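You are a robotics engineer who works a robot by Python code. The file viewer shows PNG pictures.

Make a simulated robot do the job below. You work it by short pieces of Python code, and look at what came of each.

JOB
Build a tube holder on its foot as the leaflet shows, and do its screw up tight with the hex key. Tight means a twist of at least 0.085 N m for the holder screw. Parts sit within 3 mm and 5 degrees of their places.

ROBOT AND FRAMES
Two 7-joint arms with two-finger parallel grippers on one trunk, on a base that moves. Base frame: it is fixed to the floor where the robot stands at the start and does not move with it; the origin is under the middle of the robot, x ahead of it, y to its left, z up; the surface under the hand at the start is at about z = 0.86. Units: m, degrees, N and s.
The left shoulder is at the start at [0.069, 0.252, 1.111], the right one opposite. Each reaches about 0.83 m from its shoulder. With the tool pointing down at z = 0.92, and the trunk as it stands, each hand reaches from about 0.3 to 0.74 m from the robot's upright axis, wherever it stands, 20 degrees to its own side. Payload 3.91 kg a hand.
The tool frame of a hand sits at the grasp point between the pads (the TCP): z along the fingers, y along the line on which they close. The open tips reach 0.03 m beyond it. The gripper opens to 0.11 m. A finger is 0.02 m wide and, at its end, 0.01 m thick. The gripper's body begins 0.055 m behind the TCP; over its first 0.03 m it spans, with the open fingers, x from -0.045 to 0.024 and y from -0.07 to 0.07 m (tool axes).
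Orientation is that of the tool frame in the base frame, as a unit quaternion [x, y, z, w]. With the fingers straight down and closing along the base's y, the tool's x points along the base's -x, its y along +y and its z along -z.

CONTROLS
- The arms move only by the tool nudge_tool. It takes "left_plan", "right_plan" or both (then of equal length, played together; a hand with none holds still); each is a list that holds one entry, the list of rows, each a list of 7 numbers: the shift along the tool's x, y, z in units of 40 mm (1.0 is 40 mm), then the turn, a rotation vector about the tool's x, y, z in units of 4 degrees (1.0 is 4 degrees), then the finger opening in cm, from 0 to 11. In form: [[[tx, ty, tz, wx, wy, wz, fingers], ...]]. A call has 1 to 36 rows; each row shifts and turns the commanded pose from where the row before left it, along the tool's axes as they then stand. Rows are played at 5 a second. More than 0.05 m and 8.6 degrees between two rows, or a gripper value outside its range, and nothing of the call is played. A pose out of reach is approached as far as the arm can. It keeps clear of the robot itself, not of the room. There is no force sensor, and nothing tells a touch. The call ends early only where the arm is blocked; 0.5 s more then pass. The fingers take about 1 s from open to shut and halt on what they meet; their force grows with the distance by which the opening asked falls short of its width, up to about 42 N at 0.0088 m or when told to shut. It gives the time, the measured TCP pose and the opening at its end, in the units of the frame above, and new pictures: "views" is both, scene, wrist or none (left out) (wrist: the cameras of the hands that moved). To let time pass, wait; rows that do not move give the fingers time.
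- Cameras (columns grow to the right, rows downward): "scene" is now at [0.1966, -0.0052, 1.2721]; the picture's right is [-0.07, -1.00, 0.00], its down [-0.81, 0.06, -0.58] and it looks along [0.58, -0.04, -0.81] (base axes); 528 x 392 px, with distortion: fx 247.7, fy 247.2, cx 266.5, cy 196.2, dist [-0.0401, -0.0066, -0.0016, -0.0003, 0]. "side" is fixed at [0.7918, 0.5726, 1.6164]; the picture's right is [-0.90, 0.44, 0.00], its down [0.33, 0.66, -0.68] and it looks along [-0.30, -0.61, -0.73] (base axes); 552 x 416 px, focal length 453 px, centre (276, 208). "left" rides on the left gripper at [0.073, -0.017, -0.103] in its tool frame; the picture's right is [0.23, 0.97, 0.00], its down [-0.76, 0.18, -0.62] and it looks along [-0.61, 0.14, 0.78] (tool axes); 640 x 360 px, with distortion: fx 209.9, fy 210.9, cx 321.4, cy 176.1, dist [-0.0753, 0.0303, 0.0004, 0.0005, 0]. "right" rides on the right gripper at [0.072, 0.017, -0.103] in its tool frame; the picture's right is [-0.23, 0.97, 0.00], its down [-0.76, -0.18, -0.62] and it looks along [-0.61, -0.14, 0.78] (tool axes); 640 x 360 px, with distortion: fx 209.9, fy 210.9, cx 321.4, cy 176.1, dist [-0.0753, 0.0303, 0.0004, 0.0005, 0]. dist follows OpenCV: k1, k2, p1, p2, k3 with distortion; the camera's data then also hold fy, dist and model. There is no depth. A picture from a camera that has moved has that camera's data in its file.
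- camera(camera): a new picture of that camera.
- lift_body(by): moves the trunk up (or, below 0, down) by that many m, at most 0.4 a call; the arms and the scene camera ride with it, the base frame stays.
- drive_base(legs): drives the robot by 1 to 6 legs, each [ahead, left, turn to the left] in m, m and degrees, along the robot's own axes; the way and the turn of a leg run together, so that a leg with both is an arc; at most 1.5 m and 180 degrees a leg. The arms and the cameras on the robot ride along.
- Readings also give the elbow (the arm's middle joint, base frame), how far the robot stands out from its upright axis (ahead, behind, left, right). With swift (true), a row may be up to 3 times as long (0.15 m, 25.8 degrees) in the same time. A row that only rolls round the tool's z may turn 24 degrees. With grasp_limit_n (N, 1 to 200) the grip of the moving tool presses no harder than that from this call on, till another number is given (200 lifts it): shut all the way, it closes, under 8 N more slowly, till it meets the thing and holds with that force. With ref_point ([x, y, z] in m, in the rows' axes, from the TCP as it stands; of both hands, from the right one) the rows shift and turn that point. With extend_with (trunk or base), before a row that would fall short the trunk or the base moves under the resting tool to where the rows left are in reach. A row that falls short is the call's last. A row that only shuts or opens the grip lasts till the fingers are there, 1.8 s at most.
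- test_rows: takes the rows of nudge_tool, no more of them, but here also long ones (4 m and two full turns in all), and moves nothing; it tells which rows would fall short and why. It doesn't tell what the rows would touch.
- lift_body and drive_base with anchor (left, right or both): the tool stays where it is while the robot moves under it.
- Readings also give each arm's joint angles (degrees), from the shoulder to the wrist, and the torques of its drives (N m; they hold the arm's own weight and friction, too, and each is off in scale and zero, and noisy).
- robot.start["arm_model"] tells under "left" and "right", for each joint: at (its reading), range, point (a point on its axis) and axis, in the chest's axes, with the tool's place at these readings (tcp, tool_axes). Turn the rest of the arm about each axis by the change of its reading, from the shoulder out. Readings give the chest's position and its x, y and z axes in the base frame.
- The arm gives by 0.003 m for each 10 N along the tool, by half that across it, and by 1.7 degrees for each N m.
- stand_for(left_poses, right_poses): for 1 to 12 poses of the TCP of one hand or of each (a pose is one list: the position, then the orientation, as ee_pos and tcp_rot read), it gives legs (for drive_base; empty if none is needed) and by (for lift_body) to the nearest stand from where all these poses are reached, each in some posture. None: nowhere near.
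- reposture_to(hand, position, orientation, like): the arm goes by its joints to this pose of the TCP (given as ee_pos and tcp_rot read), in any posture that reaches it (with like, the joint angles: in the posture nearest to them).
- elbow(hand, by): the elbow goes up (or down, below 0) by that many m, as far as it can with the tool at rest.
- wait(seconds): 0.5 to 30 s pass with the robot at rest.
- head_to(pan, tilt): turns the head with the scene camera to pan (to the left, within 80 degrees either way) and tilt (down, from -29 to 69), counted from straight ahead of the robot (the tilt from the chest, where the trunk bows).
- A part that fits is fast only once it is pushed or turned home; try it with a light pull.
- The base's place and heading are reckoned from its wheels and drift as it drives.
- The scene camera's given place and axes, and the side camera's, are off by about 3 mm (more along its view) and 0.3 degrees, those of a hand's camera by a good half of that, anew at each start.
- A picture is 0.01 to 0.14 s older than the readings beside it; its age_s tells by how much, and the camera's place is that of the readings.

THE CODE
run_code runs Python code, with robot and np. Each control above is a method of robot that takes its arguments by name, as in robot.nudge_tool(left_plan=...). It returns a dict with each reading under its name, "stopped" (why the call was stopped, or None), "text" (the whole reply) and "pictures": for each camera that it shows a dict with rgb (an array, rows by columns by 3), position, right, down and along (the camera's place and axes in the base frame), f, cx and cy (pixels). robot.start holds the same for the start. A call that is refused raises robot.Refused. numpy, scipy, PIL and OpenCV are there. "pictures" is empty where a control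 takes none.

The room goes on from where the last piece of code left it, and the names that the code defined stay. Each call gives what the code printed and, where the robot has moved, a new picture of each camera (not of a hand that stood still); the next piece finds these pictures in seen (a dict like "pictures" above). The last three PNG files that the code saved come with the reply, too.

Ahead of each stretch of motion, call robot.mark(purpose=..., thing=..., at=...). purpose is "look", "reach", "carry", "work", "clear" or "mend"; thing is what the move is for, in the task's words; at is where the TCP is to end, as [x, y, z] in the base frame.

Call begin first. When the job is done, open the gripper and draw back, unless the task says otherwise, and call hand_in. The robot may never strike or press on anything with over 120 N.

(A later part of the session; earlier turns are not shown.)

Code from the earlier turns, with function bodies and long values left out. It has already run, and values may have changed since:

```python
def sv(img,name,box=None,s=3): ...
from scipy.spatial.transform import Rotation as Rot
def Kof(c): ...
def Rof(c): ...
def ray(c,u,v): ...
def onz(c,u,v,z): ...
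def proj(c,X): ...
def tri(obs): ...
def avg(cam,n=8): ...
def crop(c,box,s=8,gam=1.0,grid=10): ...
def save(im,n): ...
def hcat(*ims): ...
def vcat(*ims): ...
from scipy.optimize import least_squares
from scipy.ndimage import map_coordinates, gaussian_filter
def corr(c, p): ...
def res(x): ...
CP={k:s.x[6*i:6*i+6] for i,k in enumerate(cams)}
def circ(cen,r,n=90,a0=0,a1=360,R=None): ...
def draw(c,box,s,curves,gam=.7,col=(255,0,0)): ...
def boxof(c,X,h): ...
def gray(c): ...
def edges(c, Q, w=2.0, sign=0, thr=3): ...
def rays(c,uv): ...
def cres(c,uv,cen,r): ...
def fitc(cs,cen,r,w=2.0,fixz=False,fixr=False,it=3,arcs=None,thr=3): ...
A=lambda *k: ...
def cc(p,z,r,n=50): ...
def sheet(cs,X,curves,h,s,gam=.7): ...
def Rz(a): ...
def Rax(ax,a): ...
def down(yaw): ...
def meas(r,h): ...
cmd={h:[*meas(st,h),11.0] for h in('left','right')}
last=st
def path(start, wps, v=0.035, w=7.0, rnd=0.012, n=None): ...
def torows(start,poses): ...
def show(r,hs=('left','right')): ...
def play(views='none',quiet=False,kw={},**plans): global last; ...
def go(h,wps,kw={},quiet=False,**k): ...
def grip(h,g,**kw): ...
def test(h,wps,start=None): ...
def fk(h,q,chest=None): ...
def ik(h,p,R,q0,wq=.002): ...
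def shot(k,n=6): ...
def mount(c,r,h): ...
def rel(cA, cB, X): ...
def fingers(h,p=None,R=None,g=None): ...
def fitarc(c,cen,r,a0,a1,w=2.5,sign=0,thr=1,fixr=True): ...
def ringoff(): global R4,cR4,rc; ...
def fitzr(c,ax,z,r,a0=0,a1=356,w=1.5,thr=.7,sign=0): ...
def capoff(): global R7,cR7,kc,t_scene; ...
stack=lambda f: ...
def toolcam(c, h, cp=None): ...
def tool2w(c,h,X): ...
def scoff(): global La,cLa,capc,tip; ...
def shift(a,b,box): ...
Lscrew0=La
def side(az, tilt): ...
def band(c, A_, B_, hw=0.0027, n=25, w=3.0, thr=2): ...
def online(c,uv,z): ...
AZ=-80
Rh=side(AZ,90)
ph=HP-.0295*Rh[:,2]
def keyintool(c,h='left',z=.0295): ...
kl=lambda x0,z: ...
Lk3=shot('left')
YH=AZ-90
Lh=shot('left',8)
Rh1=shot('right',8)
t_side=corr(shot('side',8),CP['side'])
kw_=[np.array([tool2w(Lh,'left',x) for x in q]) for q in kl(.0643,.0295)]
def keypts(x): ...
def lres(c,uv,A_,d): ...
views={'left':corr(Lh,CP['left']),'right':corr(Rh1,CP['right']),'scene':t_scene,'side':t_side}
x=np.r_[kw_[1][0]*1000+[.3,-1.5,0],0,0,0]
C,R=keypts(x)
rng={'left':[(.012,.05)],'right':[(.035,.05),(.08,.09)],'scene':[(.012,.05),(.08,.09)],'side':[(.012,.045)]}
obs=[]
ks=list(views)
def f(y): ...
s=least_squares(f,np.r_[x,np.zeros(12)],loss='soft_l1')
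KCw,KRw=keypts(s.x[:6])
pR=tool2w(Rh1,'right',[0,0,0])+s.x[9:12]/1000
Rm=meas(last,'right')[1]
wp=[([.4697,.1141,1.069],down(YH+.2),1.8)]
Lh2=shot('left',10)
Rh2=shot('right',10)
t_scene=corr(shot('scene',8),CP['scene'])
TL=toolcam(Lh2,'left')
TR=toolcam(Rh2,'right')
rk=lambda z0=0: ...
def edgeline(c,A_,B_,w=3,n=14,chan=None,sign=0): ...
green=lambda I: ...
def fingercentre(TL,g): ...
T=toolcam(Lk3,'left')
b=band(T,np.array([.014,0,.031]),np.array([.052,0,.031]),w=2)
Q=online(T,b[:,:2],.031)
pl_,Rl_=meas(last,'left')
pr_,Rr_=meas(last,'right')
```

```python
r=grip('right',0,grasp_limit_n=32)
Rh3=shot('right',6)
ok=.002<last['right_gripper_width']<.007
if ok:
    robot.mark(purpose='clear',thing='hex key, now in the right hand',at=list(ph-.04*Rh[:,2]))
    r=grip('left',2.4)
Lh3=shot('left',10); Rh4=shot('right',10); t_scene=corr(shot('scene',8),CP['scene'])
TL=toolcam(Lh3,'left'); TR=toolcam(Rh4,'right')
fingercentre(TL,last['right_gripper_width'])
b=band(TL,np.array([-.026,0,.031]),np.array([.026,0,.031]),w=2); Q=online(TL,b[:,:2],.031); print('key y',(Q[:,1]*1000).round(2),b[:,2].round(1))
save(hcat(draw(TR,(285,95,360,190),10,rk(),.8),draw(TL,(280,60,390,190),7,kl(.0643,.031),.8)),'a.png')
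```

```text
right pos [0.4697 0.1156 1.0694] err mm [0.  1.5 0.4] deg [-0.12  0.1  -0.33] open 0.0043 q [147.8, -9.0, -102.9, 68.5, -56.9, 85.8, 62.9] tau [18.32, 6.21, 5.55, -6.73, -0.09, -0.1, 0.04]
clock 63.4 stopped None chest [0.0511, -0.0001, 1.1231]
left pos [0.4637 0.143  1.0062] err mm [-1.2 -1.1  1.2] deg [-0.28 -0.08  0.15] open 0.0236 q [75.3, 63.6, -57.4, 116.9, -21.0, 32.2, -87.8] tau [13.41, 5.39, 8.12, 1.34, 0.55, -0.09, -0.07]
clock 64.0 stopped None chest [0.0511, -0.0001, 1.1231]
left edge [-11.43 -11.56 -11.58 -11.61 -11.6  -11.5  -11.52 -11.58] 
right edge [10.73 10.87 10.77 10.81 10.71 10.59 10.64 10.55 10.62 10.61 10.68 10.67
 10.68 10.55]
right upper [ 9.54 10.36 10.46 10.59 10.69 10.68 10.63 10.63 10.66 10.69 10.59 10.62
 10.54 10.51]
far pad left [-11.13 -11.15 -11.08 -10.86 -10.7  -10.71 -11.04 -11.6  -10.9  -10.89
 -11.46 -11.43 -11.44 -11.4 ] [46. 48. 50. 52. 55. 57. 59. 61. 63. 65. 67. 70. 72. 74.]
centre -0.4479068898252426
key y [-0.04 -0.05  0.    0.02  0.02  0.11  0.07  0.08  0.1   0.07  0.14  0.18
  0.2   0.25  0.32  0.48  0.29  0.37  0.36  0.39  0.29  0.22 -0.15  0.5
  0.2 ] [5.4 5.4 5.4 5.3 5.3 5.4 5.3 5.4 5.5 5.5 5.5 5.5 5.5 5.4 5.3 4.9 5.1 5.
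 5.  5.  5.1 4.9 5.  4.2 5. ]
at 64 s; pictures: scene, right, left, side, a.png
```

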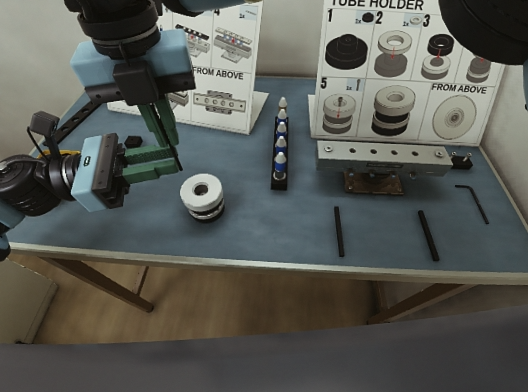

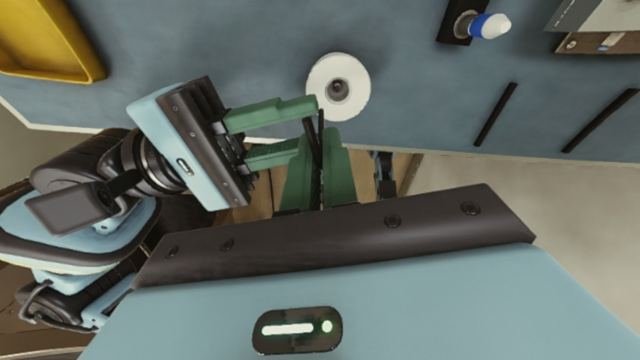

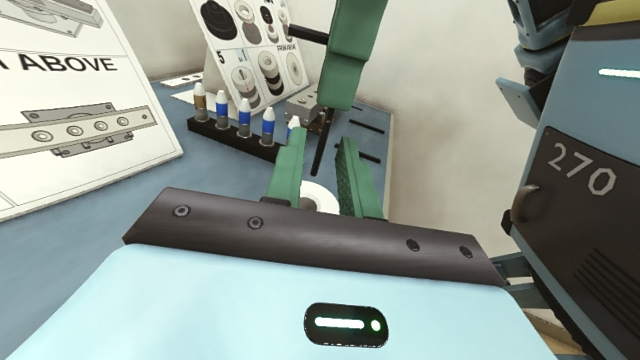

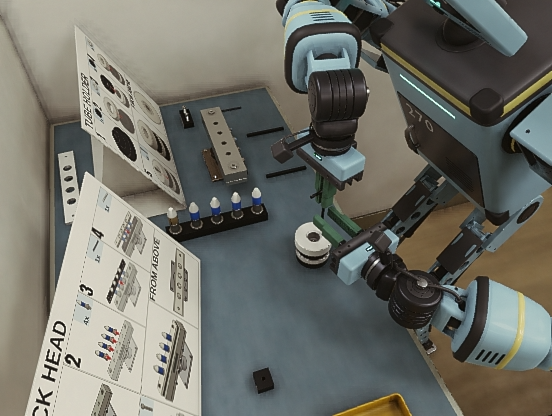

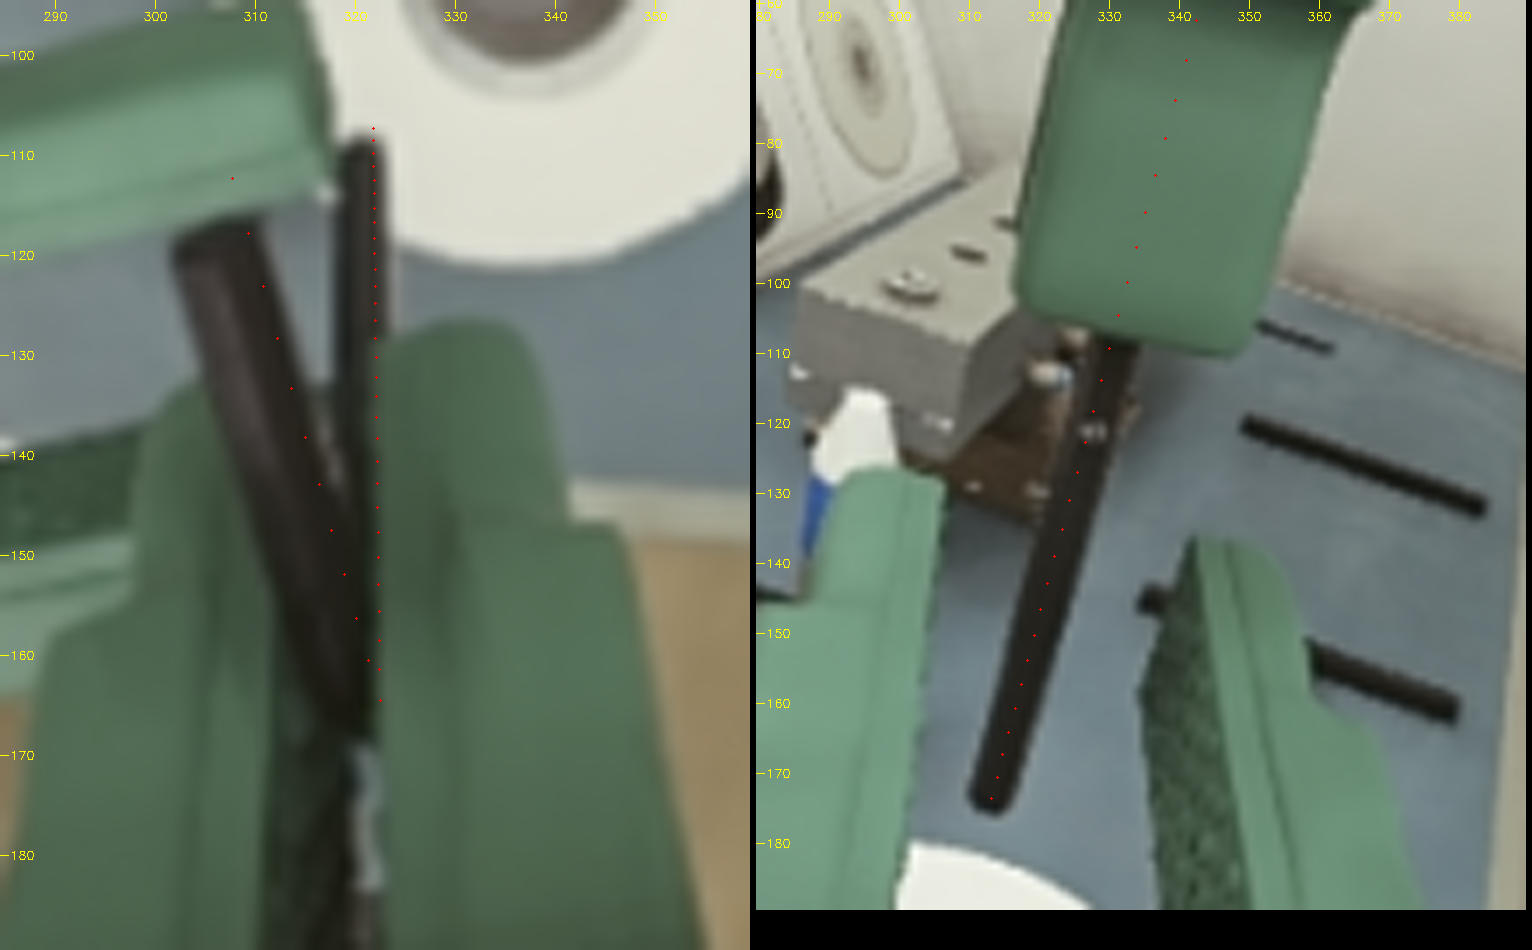

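```python
foot=np.array([.4700,.0950]); TILT=62
Rf=side(AZ,TILT); dAZ=np.array([np.cos(np.radians(AZ)),np.sin(np.radians(AZ)),0])
pf=np.r_[foot,.888]-.022*dAZ
pre=pf-.04*Rf[:,2]
Y0=55; n=30
pl=path(cmd['left'],[(ph-.05*Rh[:,2]-[0,0,.01],side(AZ,86),6.),(pre-.03*Rf[:,2]+[0,0,.005],side(AZ,66),9.4),(pre,Rf,9.4)],n=22,v=.01,w=5)
pl=pl+[pl[-1]]*(n-22)
pr=path(cmd['right'],[(cmd['right'][0],down(-95),0),([.47,.103,1.055],down(-20),0),([*foot,1.03],down(Y0),0)],n=n,v=.03,w=8)
rl,rr_=np.array(torows(cmd['left'],pl)),np.array(torows(cmd['right'],pr))
print([ (np.linalg.norm(x[:,:3],axis=1).max()*40,np.linalg.norm(x[:,3:6],axis=1).max()*4) for x in(rl,rr_)])
t=robot.test_rows(left_plan=[rl.tolist()],right_plan=[rr_.tolist()]); print(t['text'])
if t['text'].strip()=='every row is in reach':
    robot.mark(purpose='reach',thing='foot of the tube holder, to steady it',at=list(pf))
    r=play(left=pl,right=pr); print(r['left_elbow'],r['right_elbow'])
    Lf=shot('left',8); Rf1=shot('right',8); cLf=corr(Lf,CP['left'])
    x,e,m=fitc([cLf],np.r_[foot,.924],.037,fixr=True,w=4); print(x,e,m,'TCP by camera',tool2w(Lf,'left',[0,0,0]))
    save(draw(cLf,(220,20,430,200),6,stack(x[:2]/1000),.8),'a.png')
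```

```text
[(np.float64(7.567722695544347), np.float64(2.130818061271689)), (np.float64(2.7702968896169504), np.float64(7.915496406003433))]
every row is in reach
left pos [0.4591 0.1524 0.9072] err mm [-0.9  1.   0.4] deg [-0.11 -0.2   0.24] open 0.0939 q [91.8, 64.8, -78.4, 117.5, -59.2, 33.7, -55.5] tau [13.29, 3.02, 8.23, 1.47, 0.42, -0.57, -0.05]
right pos [0.4711 0.0945 1.03  ] err mm [ 1.1 -0.5  0. ] deg [-0.05  0.1  -0.08] open 0.0043 q [131.0, -3.6, -85.9, 75.8, -79.0, 96.1, -154.4] tau [20.79, 1.96, 6.96, -4.65, 0.0, 0.06, 0.07]
clock 70.4 stopped None chest [0.0517, 0.0007, 1.1204]
[0.2228, 0.5414, 1.0405] [0.3911, -0.2014, 1.1843]
[470.20920715  96.64926978 923.13054137  36.99999439] 0.15392786809006673 [86] TCP by camera [0.45967324 0.1531364  0.90642264]
at 70 s; pictures: scene, right, left, side, a.png
```

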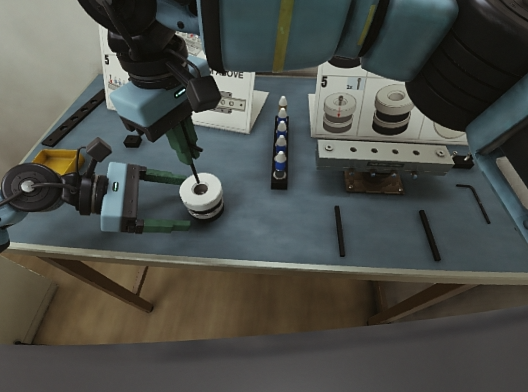

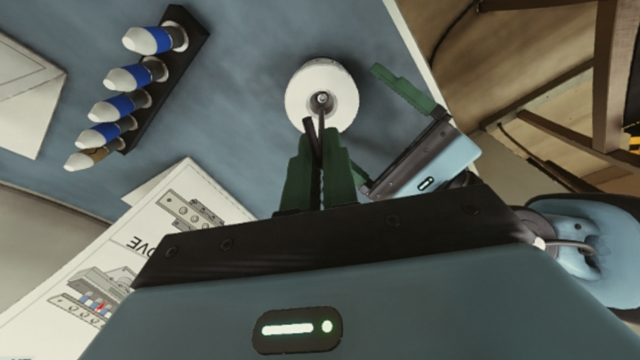

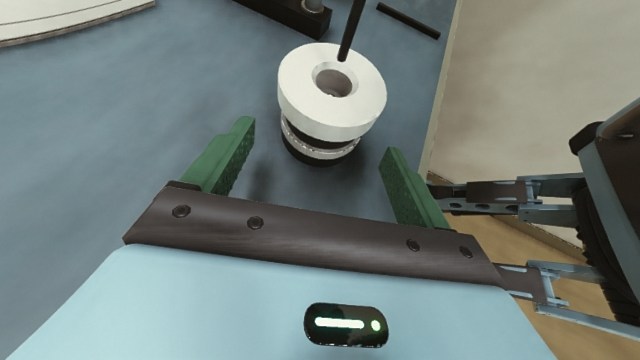

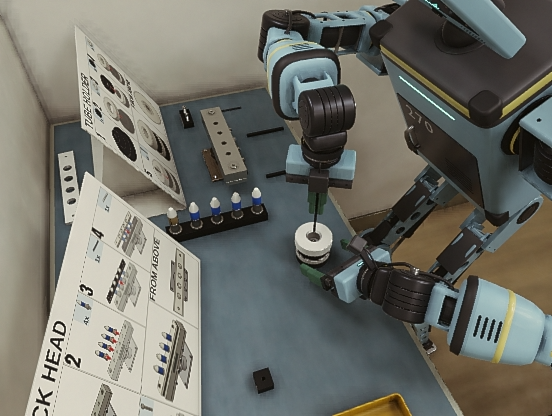

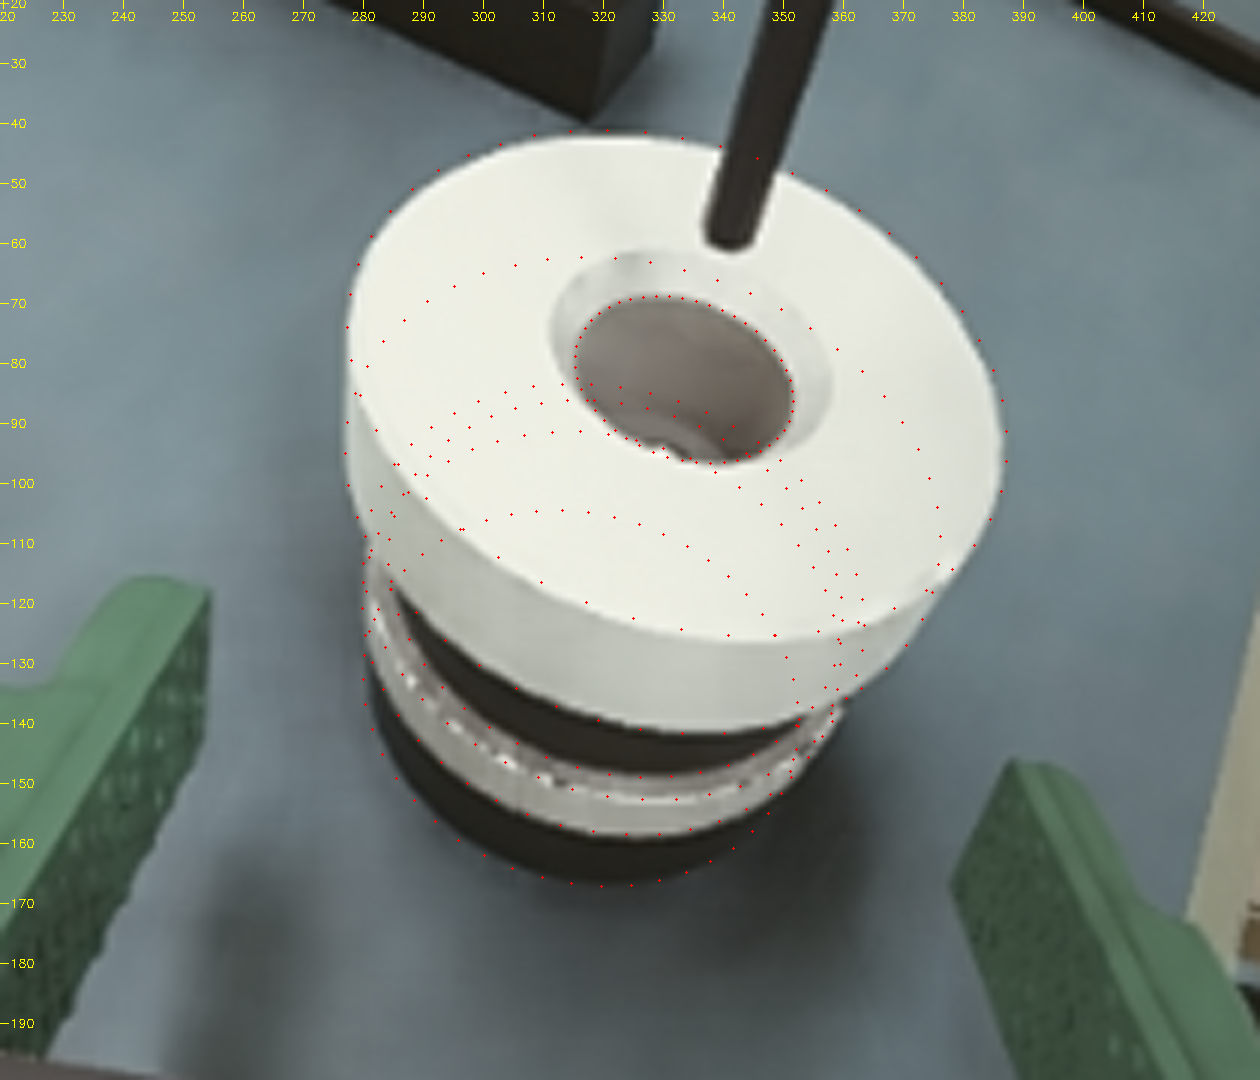

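```python
pf=np.r_[.4703,.0948,.8875]-.022*dAZ
r=go('left',[(pf,Rf,8.6)],v=.015)
def stackL(n=8):
    global Lf,cLf
    Lf=shot('left',n); cLf=corr(Lf,CP['left'])
    x,e,m=fitc([cLf],np.r_[foot+[0,.001],.9235],.037,fixr=True,w=4); t=tool2w(Lf,'left',[0,0,0]); Rm=meas(last,'left')[1]
    print('cap',x.round(2),round(e,2),m,'TCP by camera',(t*1000).round(1),'foot axis in tool',(Rm.T@(np.r_[x[:2]/1000,x[2]/1000-.052]-t)*1000).round(1))
    return x[:3]/1000
x=stackL()
save(draw(cLf,(220,0,430,220),5,[q+[0,0,x[2]-.924] for q in stack(x[:2])],.8),'a.png')
```

```text
left pos [0.4675 0.116  0.8873] err mm [ 1.  -0.5 -0.2] deg [-0.22 -0.12 -0.09] open 0.086 q [91.8, 58.7, -81.4, 115.7, -65.6, 29.9, -50.6] tau [14.9, 2.57, 7.9, 1.77, 0.28, -0.66, 0.01]
clock 72.0 stopped None chest [0.0517, 0.0007, 1.1204]
cap [469.93  95.55 923.36  37.  ] 0.12 [86] TCP by camera [465.2 116.6 886.5] foot axis in tool [-3.4 -1.  26.1]
at 72 s; pictures: scene, left, side, a.png
```

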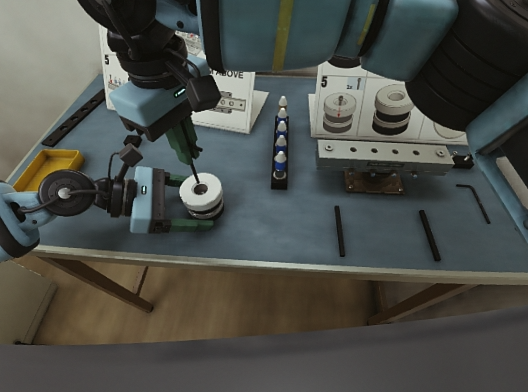

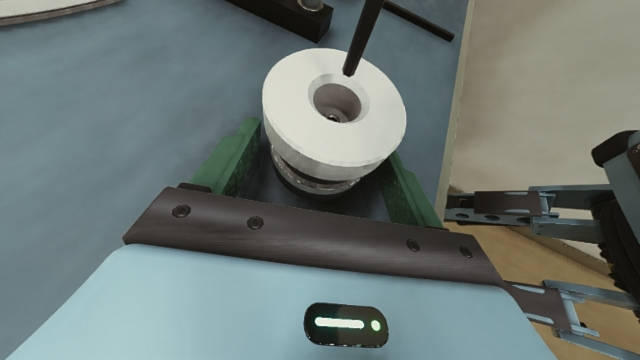

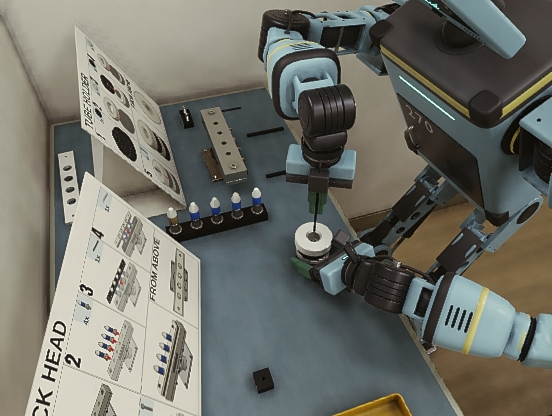

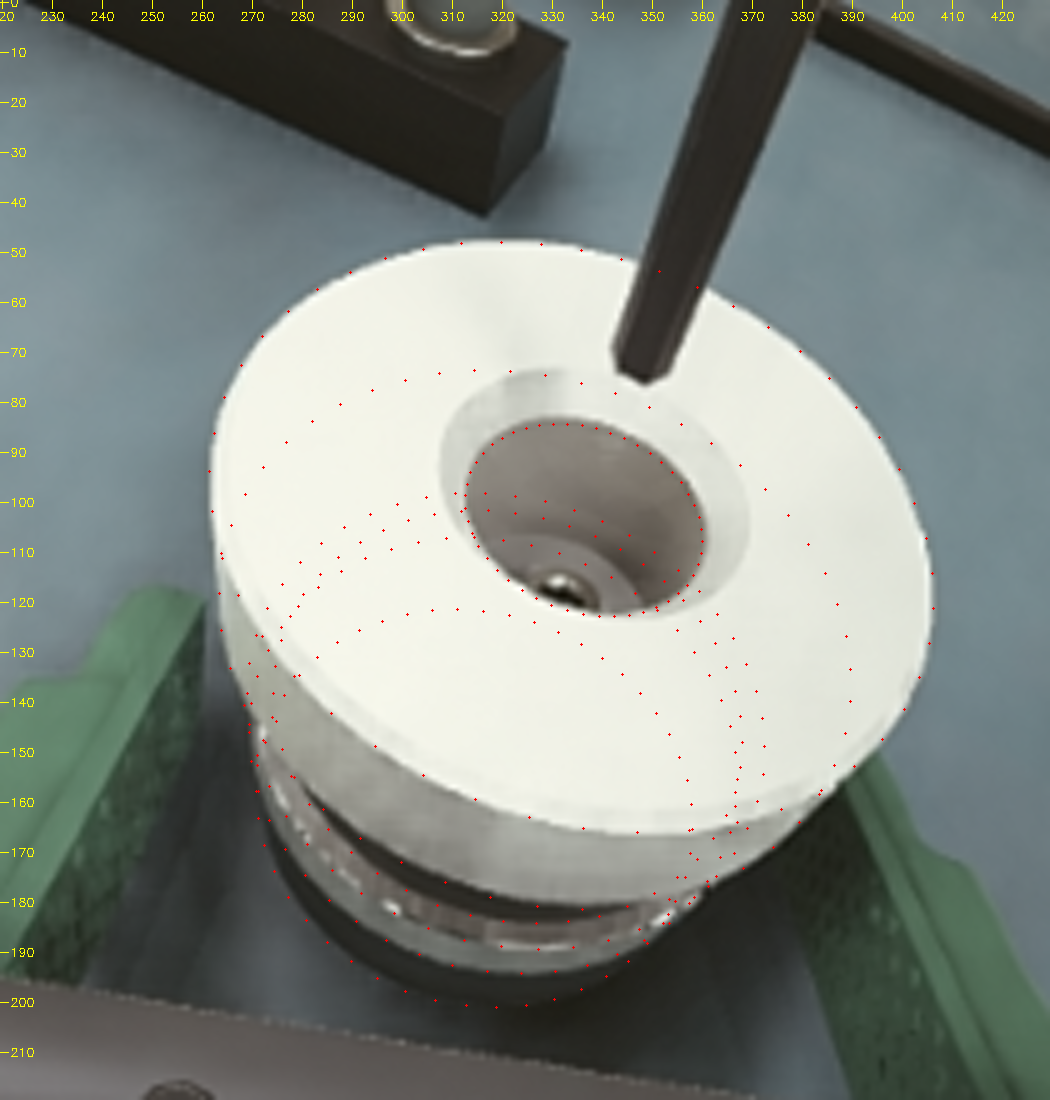

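```python
robot.mark(purpose='work',thing='hold the foot still',at=list(pf))
pf=pf-.001*Rf[:,1]
r=play(left=[[pf,Rf,7.6]],quiet=True)
r=grip('left',0,grasp_limit_n=28)
x=stackL(10)
Rf1=shot('right',10); cRf=corr(Rf1,CP['right']); TR=toolcam(Rf1,'right')
xr,e,m=fitc([cRf],np.r_[foot,.9235],.037,fixr=True,w=4); print('cap in right',xr,e,m)
save(hcat(draw(cRf,(298,80,346,130),18,[cc(xr/1000,xr[2]/1000-.018,.005,20),cc(xr/1000,xr[2]/1000-.003,.0125)],.8),crop(Lf,(300,60,380,135),10,.8)),'a.png')
```

```text
left pos [0.4661 0.1169 0.8877] err mm [-1.4  0.3  0.2] deg [-0.22 -0.12 -0.09] open 0.0674 q [91.8, 58.7, -81.1, 115.5, -65.3, 30.1, -50.8] tau [14.59, 2.22, 8.16, 1.92, 0.35, -0.57, -0.03]
clock 73.5 stopped None chest [0.0517, 0.0007, 1.1204]
cap [470.8   95.7  924.54  37.  ] 0.13 [87] TCP by camera [466.6 117.3 888.2] foot axis in tool [-3.7 -0.4 26.7]
cap in right [471.83863364  95.44402145 926.28598633  36.99999547] 0.09371003145968587 [78]
at 74 s; pictures: scene, left, side, a.png
```

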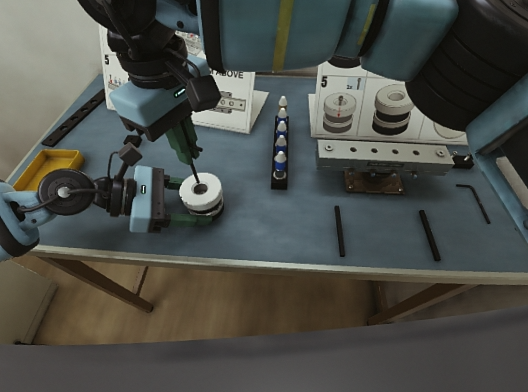

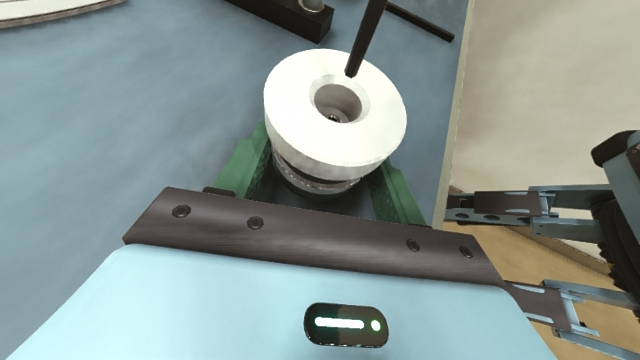

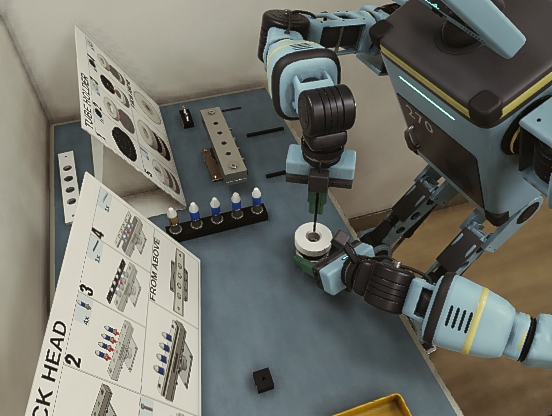

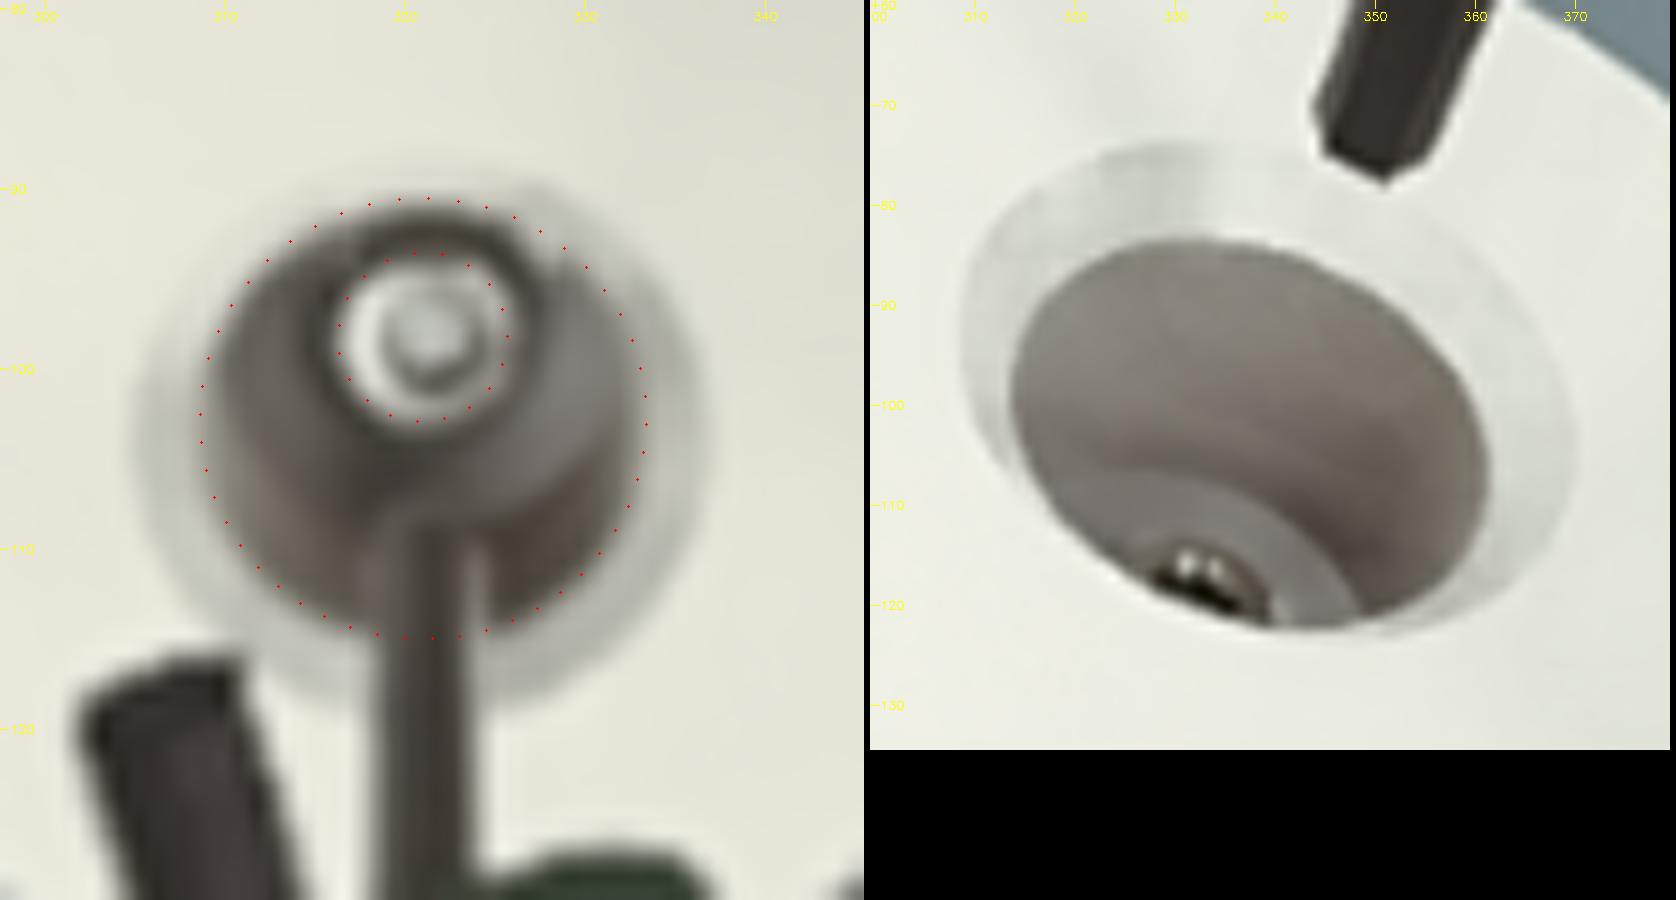

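```python
def keyoff(n=8,use=('left','right','scene','side'),verbose=True):
    global V,CAPV
    V={k:corr(shot(k,n),CP[k]) for k in use}; CAPV={}; A_=[];b_=[];W=[]
    ztip=cmd['right'][0][2]-.094
    for k,c in V.items():
        if k in cmd: x,e,m=fitc([c],np.r_[foot+[.0005,.0005],.9245],.037,fixr=True,w=4)
        else: x,e,m=fitc([c],np.r_[foot,.9237],.037,fixz=True,w=2.5)
        X=x[:3]/1000; CAPV[k]=X
        z0={'left':max(ztip+.004,.912),'right':max(ztip+.004,.93),'scene':max(ztip+.004,.933),'side':max(ztip+.004,.94)}[k]
        z1={'left':min(ztip+.043,.958),'right':ztip+.043,'scene':ztip+.05,'side':ztip+.05}[k]
        if z1<z0+.004: continue
        dz=X[2]-.9237
        b=band(c,np.r_[X[:2],z0+dz],np.r_[X[:2],z1+dz],n=24,w=4.5 if k=='left' else 2.2); b=b[(b[:,2]>4.2)&(b[:,2]<6.8)]
        if len(b)<4: print(k,'no key'); continue
        d=rays(c,b[:,:2]); o=c['position']; h=X[:2]-o[:2]; D=np.linalg.norm(h); h/=D; nn=np.array([-h[1],h[0]])
        t=D/(d[:,:2]@h); Q=o+d*t[:,None]; off=(Q[:,:2]-X[:2])@nn*1000; zz=(Q[:,2]-dz)*1000
        kf=np.polyfit(zz,off,1); m_=np.abs(off-np.polyval(kf,zz))<.3
        if m_.sum()>4: kf=np.polyfit(zz[m_],off[m_],1)
        v=np.median(off) if k!='left' else np.polyval(kf,max(ztip*1000,905))
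        if verbose: print(k,'n',nn.round(2),'off',round(v,2),'median',np.median(off).round(2),'slope deg',round(np.degrees(kf[0]),2),'width',np.median(b[:,2]).round(2),len(b),'cap',x.round(1))
        A_.append(nn);b_.append(v);W.append({'left':1/.1,'right':1/.2,'scene':1/.3,'side':1/.4}[k])
    A_,b_,W=np.array(A_),np.array(b_),np.array(W); s=np.linalg.lstsq(A_*W[:,None],b_*W,rcond=None)[0]
    print('key - cap axis mm',s.round(2),'res',(A_@s-b_).round(2)); return s
s=keyoff()
def topview(c,X,half=.008,n=320,gam=.8):
    u=np.linspace(-half,half,n); gx,gy=np.meshgrid(u,u); Q=np.c_[X[0]-gy.ravel(),X[1]-gx.ravel(),np.full(n*n,X[2])]
    p=proj(c,Q); I=np.array(c['rgb'],float); im=np.stack([map_coordinates(I[...,i],[p[:,1],p[:,0]],order=3).reshape(n,n) for i in range(3)],-1)
    return np.ascontiguousarray((255*(np.clip(im,0,255)/255)**gam).astype(np.uint8))
Rf1=shot('right',30); cRf=corr(Rf1,CP['right']); Xh=CAPV['right']-[0,0,.018]
print('head',fitc([cRf],Xh,.005,fixz=True,w=1.5),Xh)
cS=corr(Lscrew0,CP['left'])
save(hcat(topview(cRf,Xh,n=480,gam=1.3),topview(cS,capc-[0,0,.018],n=480,gam=1.3),topview(V['left'],CAPV['left']-[0,0,.018],n=480,gam=.7)),'a.png')
```

```text
left n [ 1.   -0.03] off -0.18 median -0.17 slope deg 0.04 width 5.36 24 cap [470.8  95.7 924.5  37. ]
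right n [-0.67  0.74] off -0.05 median -0.05 slope deg 0.25 width 4.69 18 cap [471.8  95.4 926.3  37. ]
scene n [-0.34  0.94] off 0.02 median 0.02 slope deg 0.45 width 5.17 24 cap [471.2  94.2 923.7  36.9]
side n [ 0.83 -0.56] off -0.04 median -0.04 slope deg -0.0 width 4.76 18 cap [471.2  94.7 923.7  37.2]
key - cap axis mm [-0.18 -0.16] res [ 0.01  0.06 -0.11 -0.02]
head (array([471.78722915,  95.89697283, 908.28020732,   5.04126118]), 0.09892976275299595, [90]) [0.471839   0.09544384 0.90828021]
at 74 s; pictures: a.png
```

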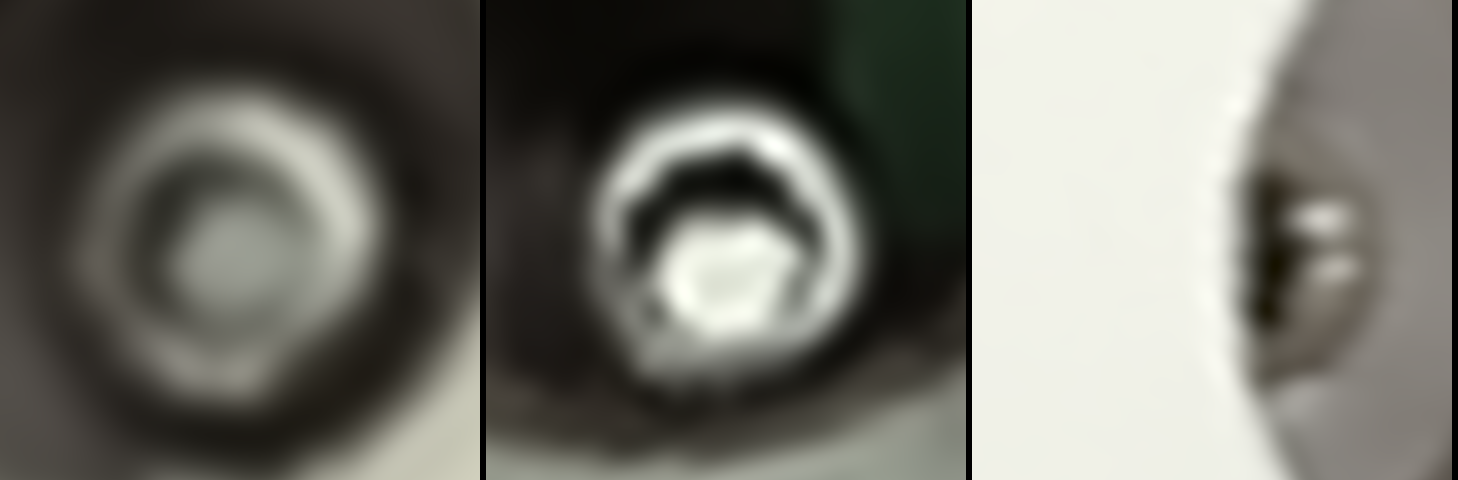

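```python
c=V['left']; o,d=ray(c,350.8,77.7); X=CAPV['left']; h=X[:2]-o[:2]; D=np.linalg.norm(h); t=(D-.0028)/(d[:2]@h/D); print('tip above cap top',(o+d*t)[2]-X[2])
robot.mark(purpose='carry',thing='hex key into the holder screw',at=[*foot,.997])
p=cmd['right'][0]+[0,.0004,-.027]
r=go('right',[(p,down(Y0),0)],v=.01)
s=keyoff()
save(hcat(crop(V['right'],(298,80,346,135),14,.8),crop(V['left'],(290,0,420,140),6,.8)),'a.png')
```

```text
tip above cap top 0.016291869017872607
right pos [0.471  0.0954 1.0029] err mm [ 1.   0.  -0.1] deg [-0.11  0.2  -0.08] open 0.0043 q [128.6, -3.3, -87.6, 77.2, -80.9, 93.9, -153.8] tau [20.44, 1.94, 7.08, -4.01, -0.09, -0.04, 0.06]
clock 74.8 stopped None chest [0.0517, 0.0007, 1.1204]
left n [ 1.   -0.03] off 0.22 median 0.26 slope deg 0.06 width 5.4 24 cap [470.8  95.7 924.5  37. ]
right n [-0.67  0.75] off -0.3 median -0.3 slope deg 1.21 width 4.71 8 cap [472.3  94.3 926.3  37. ]
scene n [-0.34  0.94] off -0.07 median -0.07 slope deg -0.53 width 4.94 24 cap [471.1  94.3 923.7  36.9]
side n [ 0.83 -0.56] off 0.02 median 0.02 slope deg -0.05 width 4.8 24 cap [471.3  94.7 923.7  37.2]
key - cap axis mm [ 0.22 -0.09] res [ 0.    0.09 -0.09  0.21]
at 75 s; pictures: scene, right, side, a.png
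```

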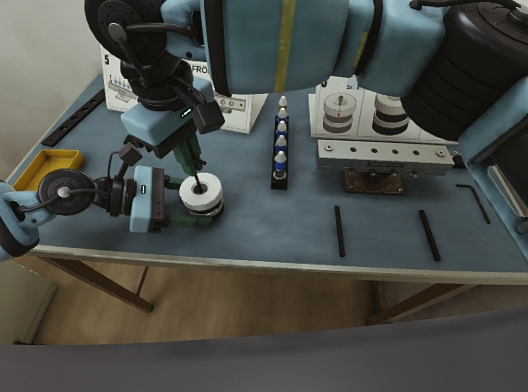

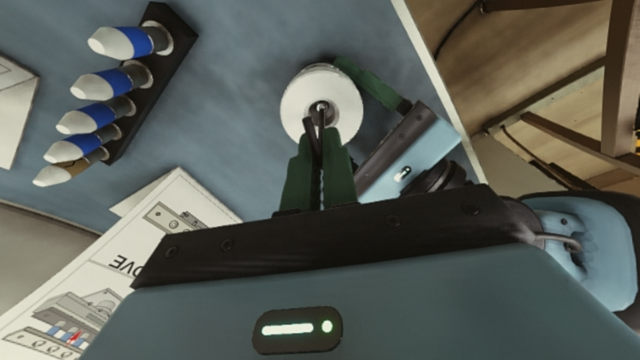

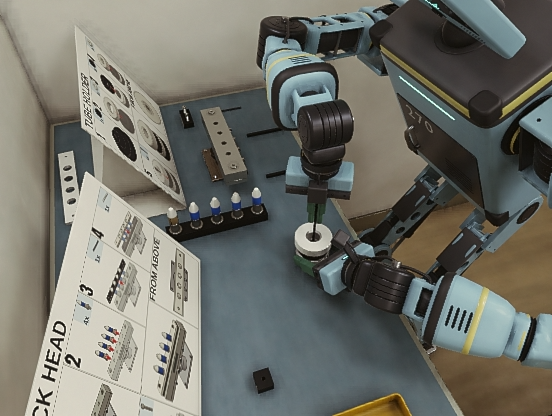

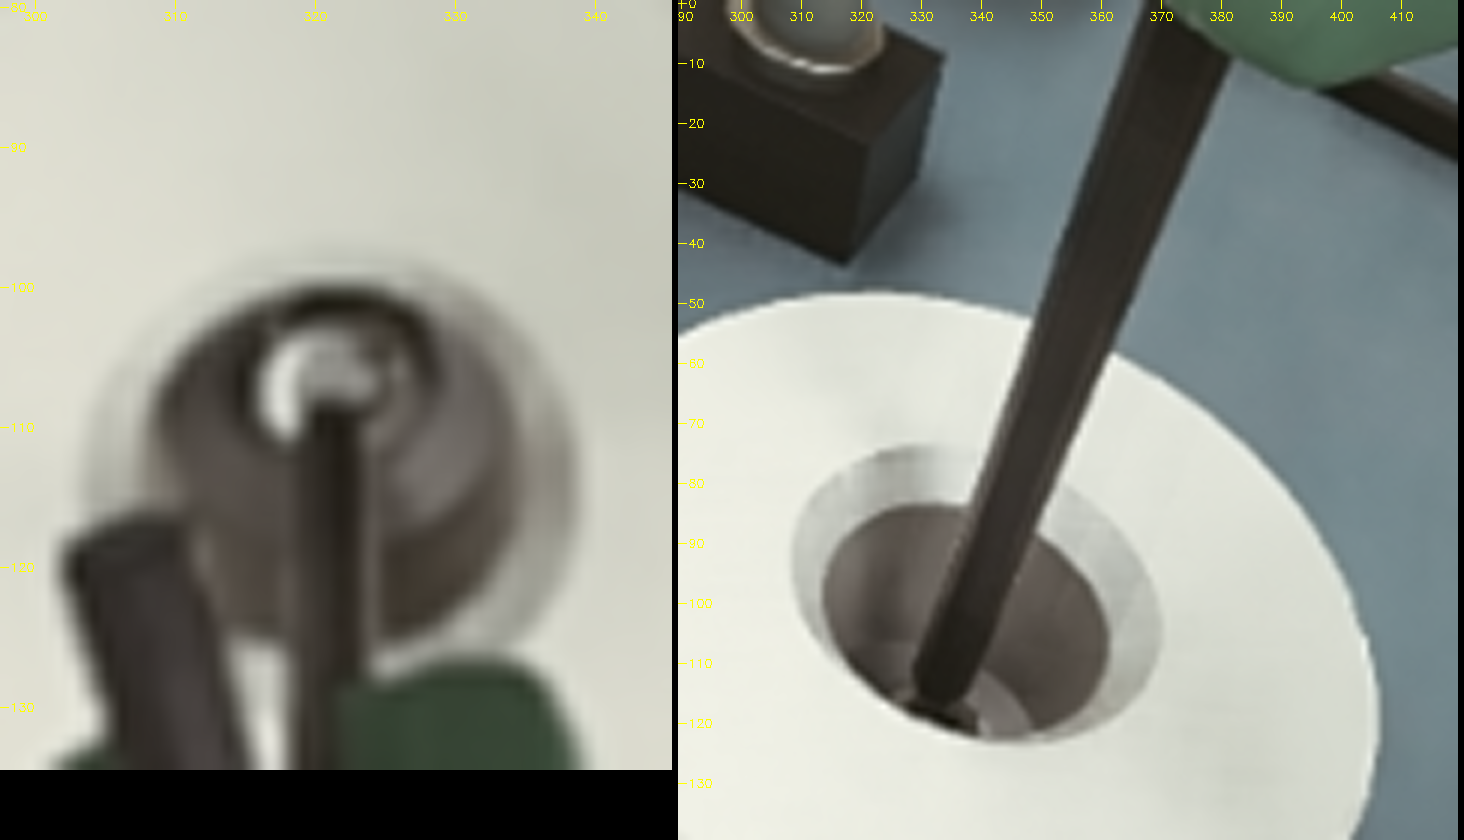

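```python
def capintool(c):
    T=toolcam(c,'right'); T2=dict(T); F=np.diag([1.,-1,-1])   # flipped so that z is up
    T2['position']=F@T['position']; T2['right'],T2['down'],T2['along']=Rof(T)@F
    z0=-(cmd['right'][0][2]-.9265)
    x,e,m=fitc([T2],np.array([-.002,0,z0]),.037,fixr=True,w=4,it=4); return np.array([x[0],-x[1],-x[2]]),e,m
Rz0=shot('right',10); z_ref=capintool(Rz0); print(z_ref)
def depth(n=8):
    global Rd
    Rd=shot('right',n); x,e,m=capintool(Rd); d=10.7+z_ref[0][2]-x[2]
    print('tip depth under cap top %.2f'%d,'asked %.2f'%(10.7+(1.003-cmd['right'][0][2])*1000),'cap xy in tool',x[:2].round(2),round(e,2),m); return d
p=cmd['right'][0]+[-.0003,.0003,0]
r=play(right=[[p+[0,0,-d],down(Y0),0] for d in(.002,.005,.0075,.009)])
depth(); s=keyoff(use=('left','scene','side'))
save(hcat(crop(Rd,(298,85,346,140),14,.8),crop(V['left'],(290,0,420,140),6,.8)),'a.png')
```

```text
(array([-0.86411652, -0.85069066, 77.64673118]), 0.06659617885362151, [69])
right pos [0.4695 0.0949 0.9969] err mm [-0.2 -0.8  2.9] deg [ 0.    0.   -0.23] open 0.0043 q [128.1, -3.3, -88.0, 77.6, -81.4, 93.4, -153.5] tau [17.61, 1.75, 5.61, -3.25, -0.13, -0.42, 0.03]
clock 75.7 stopped None chest [0.0515, 0.0005, 1.1205]
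tip depth under cap top 16.64 asked 19.70 cap xy in tool [-1.14 -1.4 ] 0.09 [70]
left n [ 1.   -0.03] off -0.42 median -0.38 slope deg 0.07 width 5.4 24 cap [470.7  95.6 924.5  37. ]
scene n [-0.34  0.94] off 0.29 median 0.29 slope deg -0.41 width 5.11 24 cap [471.   94.2 923.7  36.9]
side n [ 0.83 -0.56] off -0.4 median -0.4 slope deg 1.31 width 5.0 24 cap [471.3  94.7 923.7  37.2]
key - cap axis mm [-0.42  0.15] res [ 0.   -0.01 -0.03]
at 76 s; pictures: scene, right, side, a.png
```

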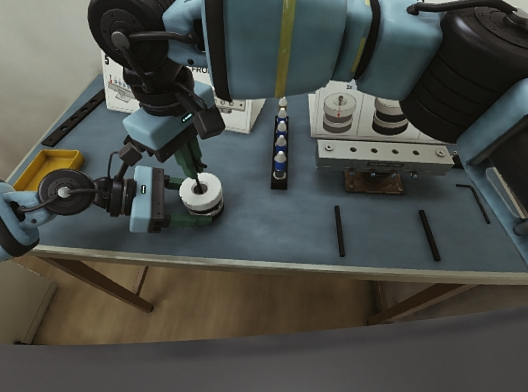

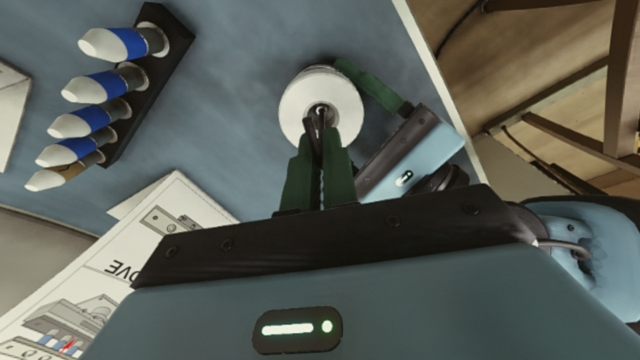

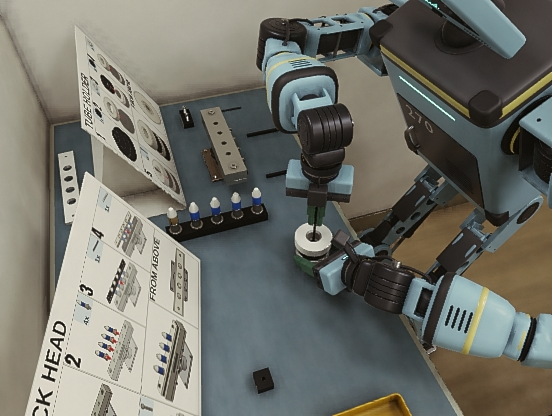

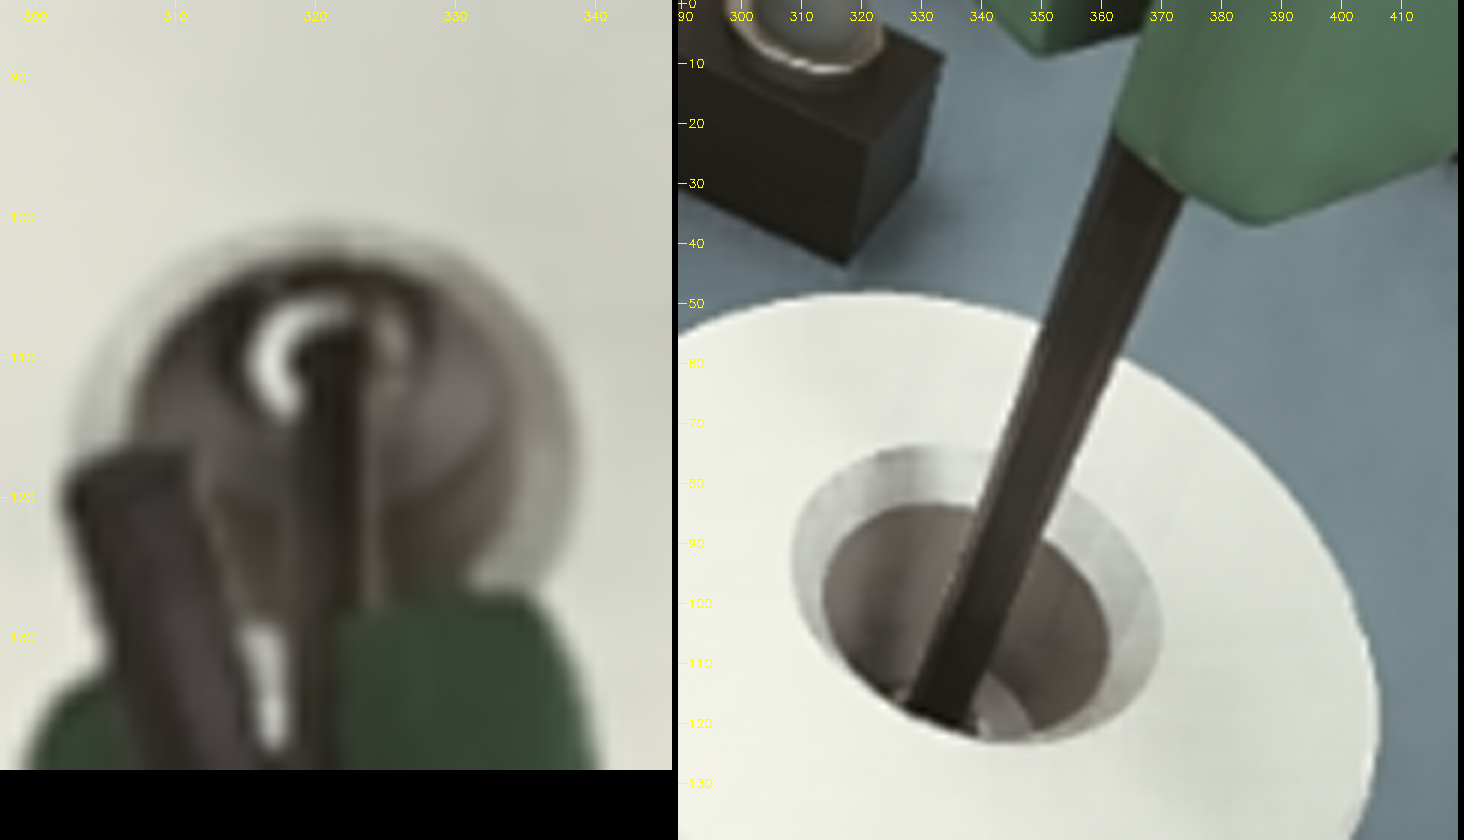

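```python
robot.mark(purpose='work',thing='turn the holder screw with the hex key',at=list(cmd['right'][0]))
yaw=Y0
def turn(to,step=20,dz=0,dxy=(0,0),quiet=False):
    global yaw
    n=max(1,int(np.ceil(abs(to-yaw)/step-1e-6))); p=cmd['right'][0]
    ps=[[p+np.r_[np.array(dxy,float),dz]*(i+1)/n,down(yaw+(to-yaw)*(i+1)/n),0] for i in range(n)]
    r=play(right=ps,quiet=quiet); yaw=to; return r
turn(Y0-64,8)
depth(); s=keyoff(use=('left','scene','side'))
Rd0=Rd
save(hcat(crop(Rd,(298,85,346,140),14,.8),crop(V['left'],(290,0,420,140),6,.8)),'a.png')
```

```text
right pos [0.4692 0.095  0.9967] err mm [-0.5 -0.7  2.7] deg [-0.01 -0.11  0.05] open 0.0043 q [130.3, -3.2, -90.8, 77.8, -78.7, 90.9, -89.9] tau [18.49, 2.78, 5.03, -4.23, -0.01, -0.21, 0.07]
clock 77.7 stopped None chest [0.0514, 0.0006, 1.1207]
tip depth under cap top 16.77 asked 19.70 cap xy in tool [-1.48 -1.12] 0.06 [70]
left n [ 1.   -0.03] off -0.57 median -0.4 slope deg 0.4 width 5.24 24 cap [470.6  95.6 924.5  37. ]
scene n [-0.34  0.94] off 0.02 median 0.02 slope deg -1.36 width 5.15 23 cap [470.8  94.1 923.7  37. ]
side n [ 0.83 -0.56] off -0.19 median -0.19 slope deg 2.08 width 5.11 24 cap [471.1  94.6 923.7  37.2]
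key - cap axis mm [-0.58 -0.24] res [ 0.01 -0.05 -0.15]
at 78 s; pictures: scene, right, side, a.png
```

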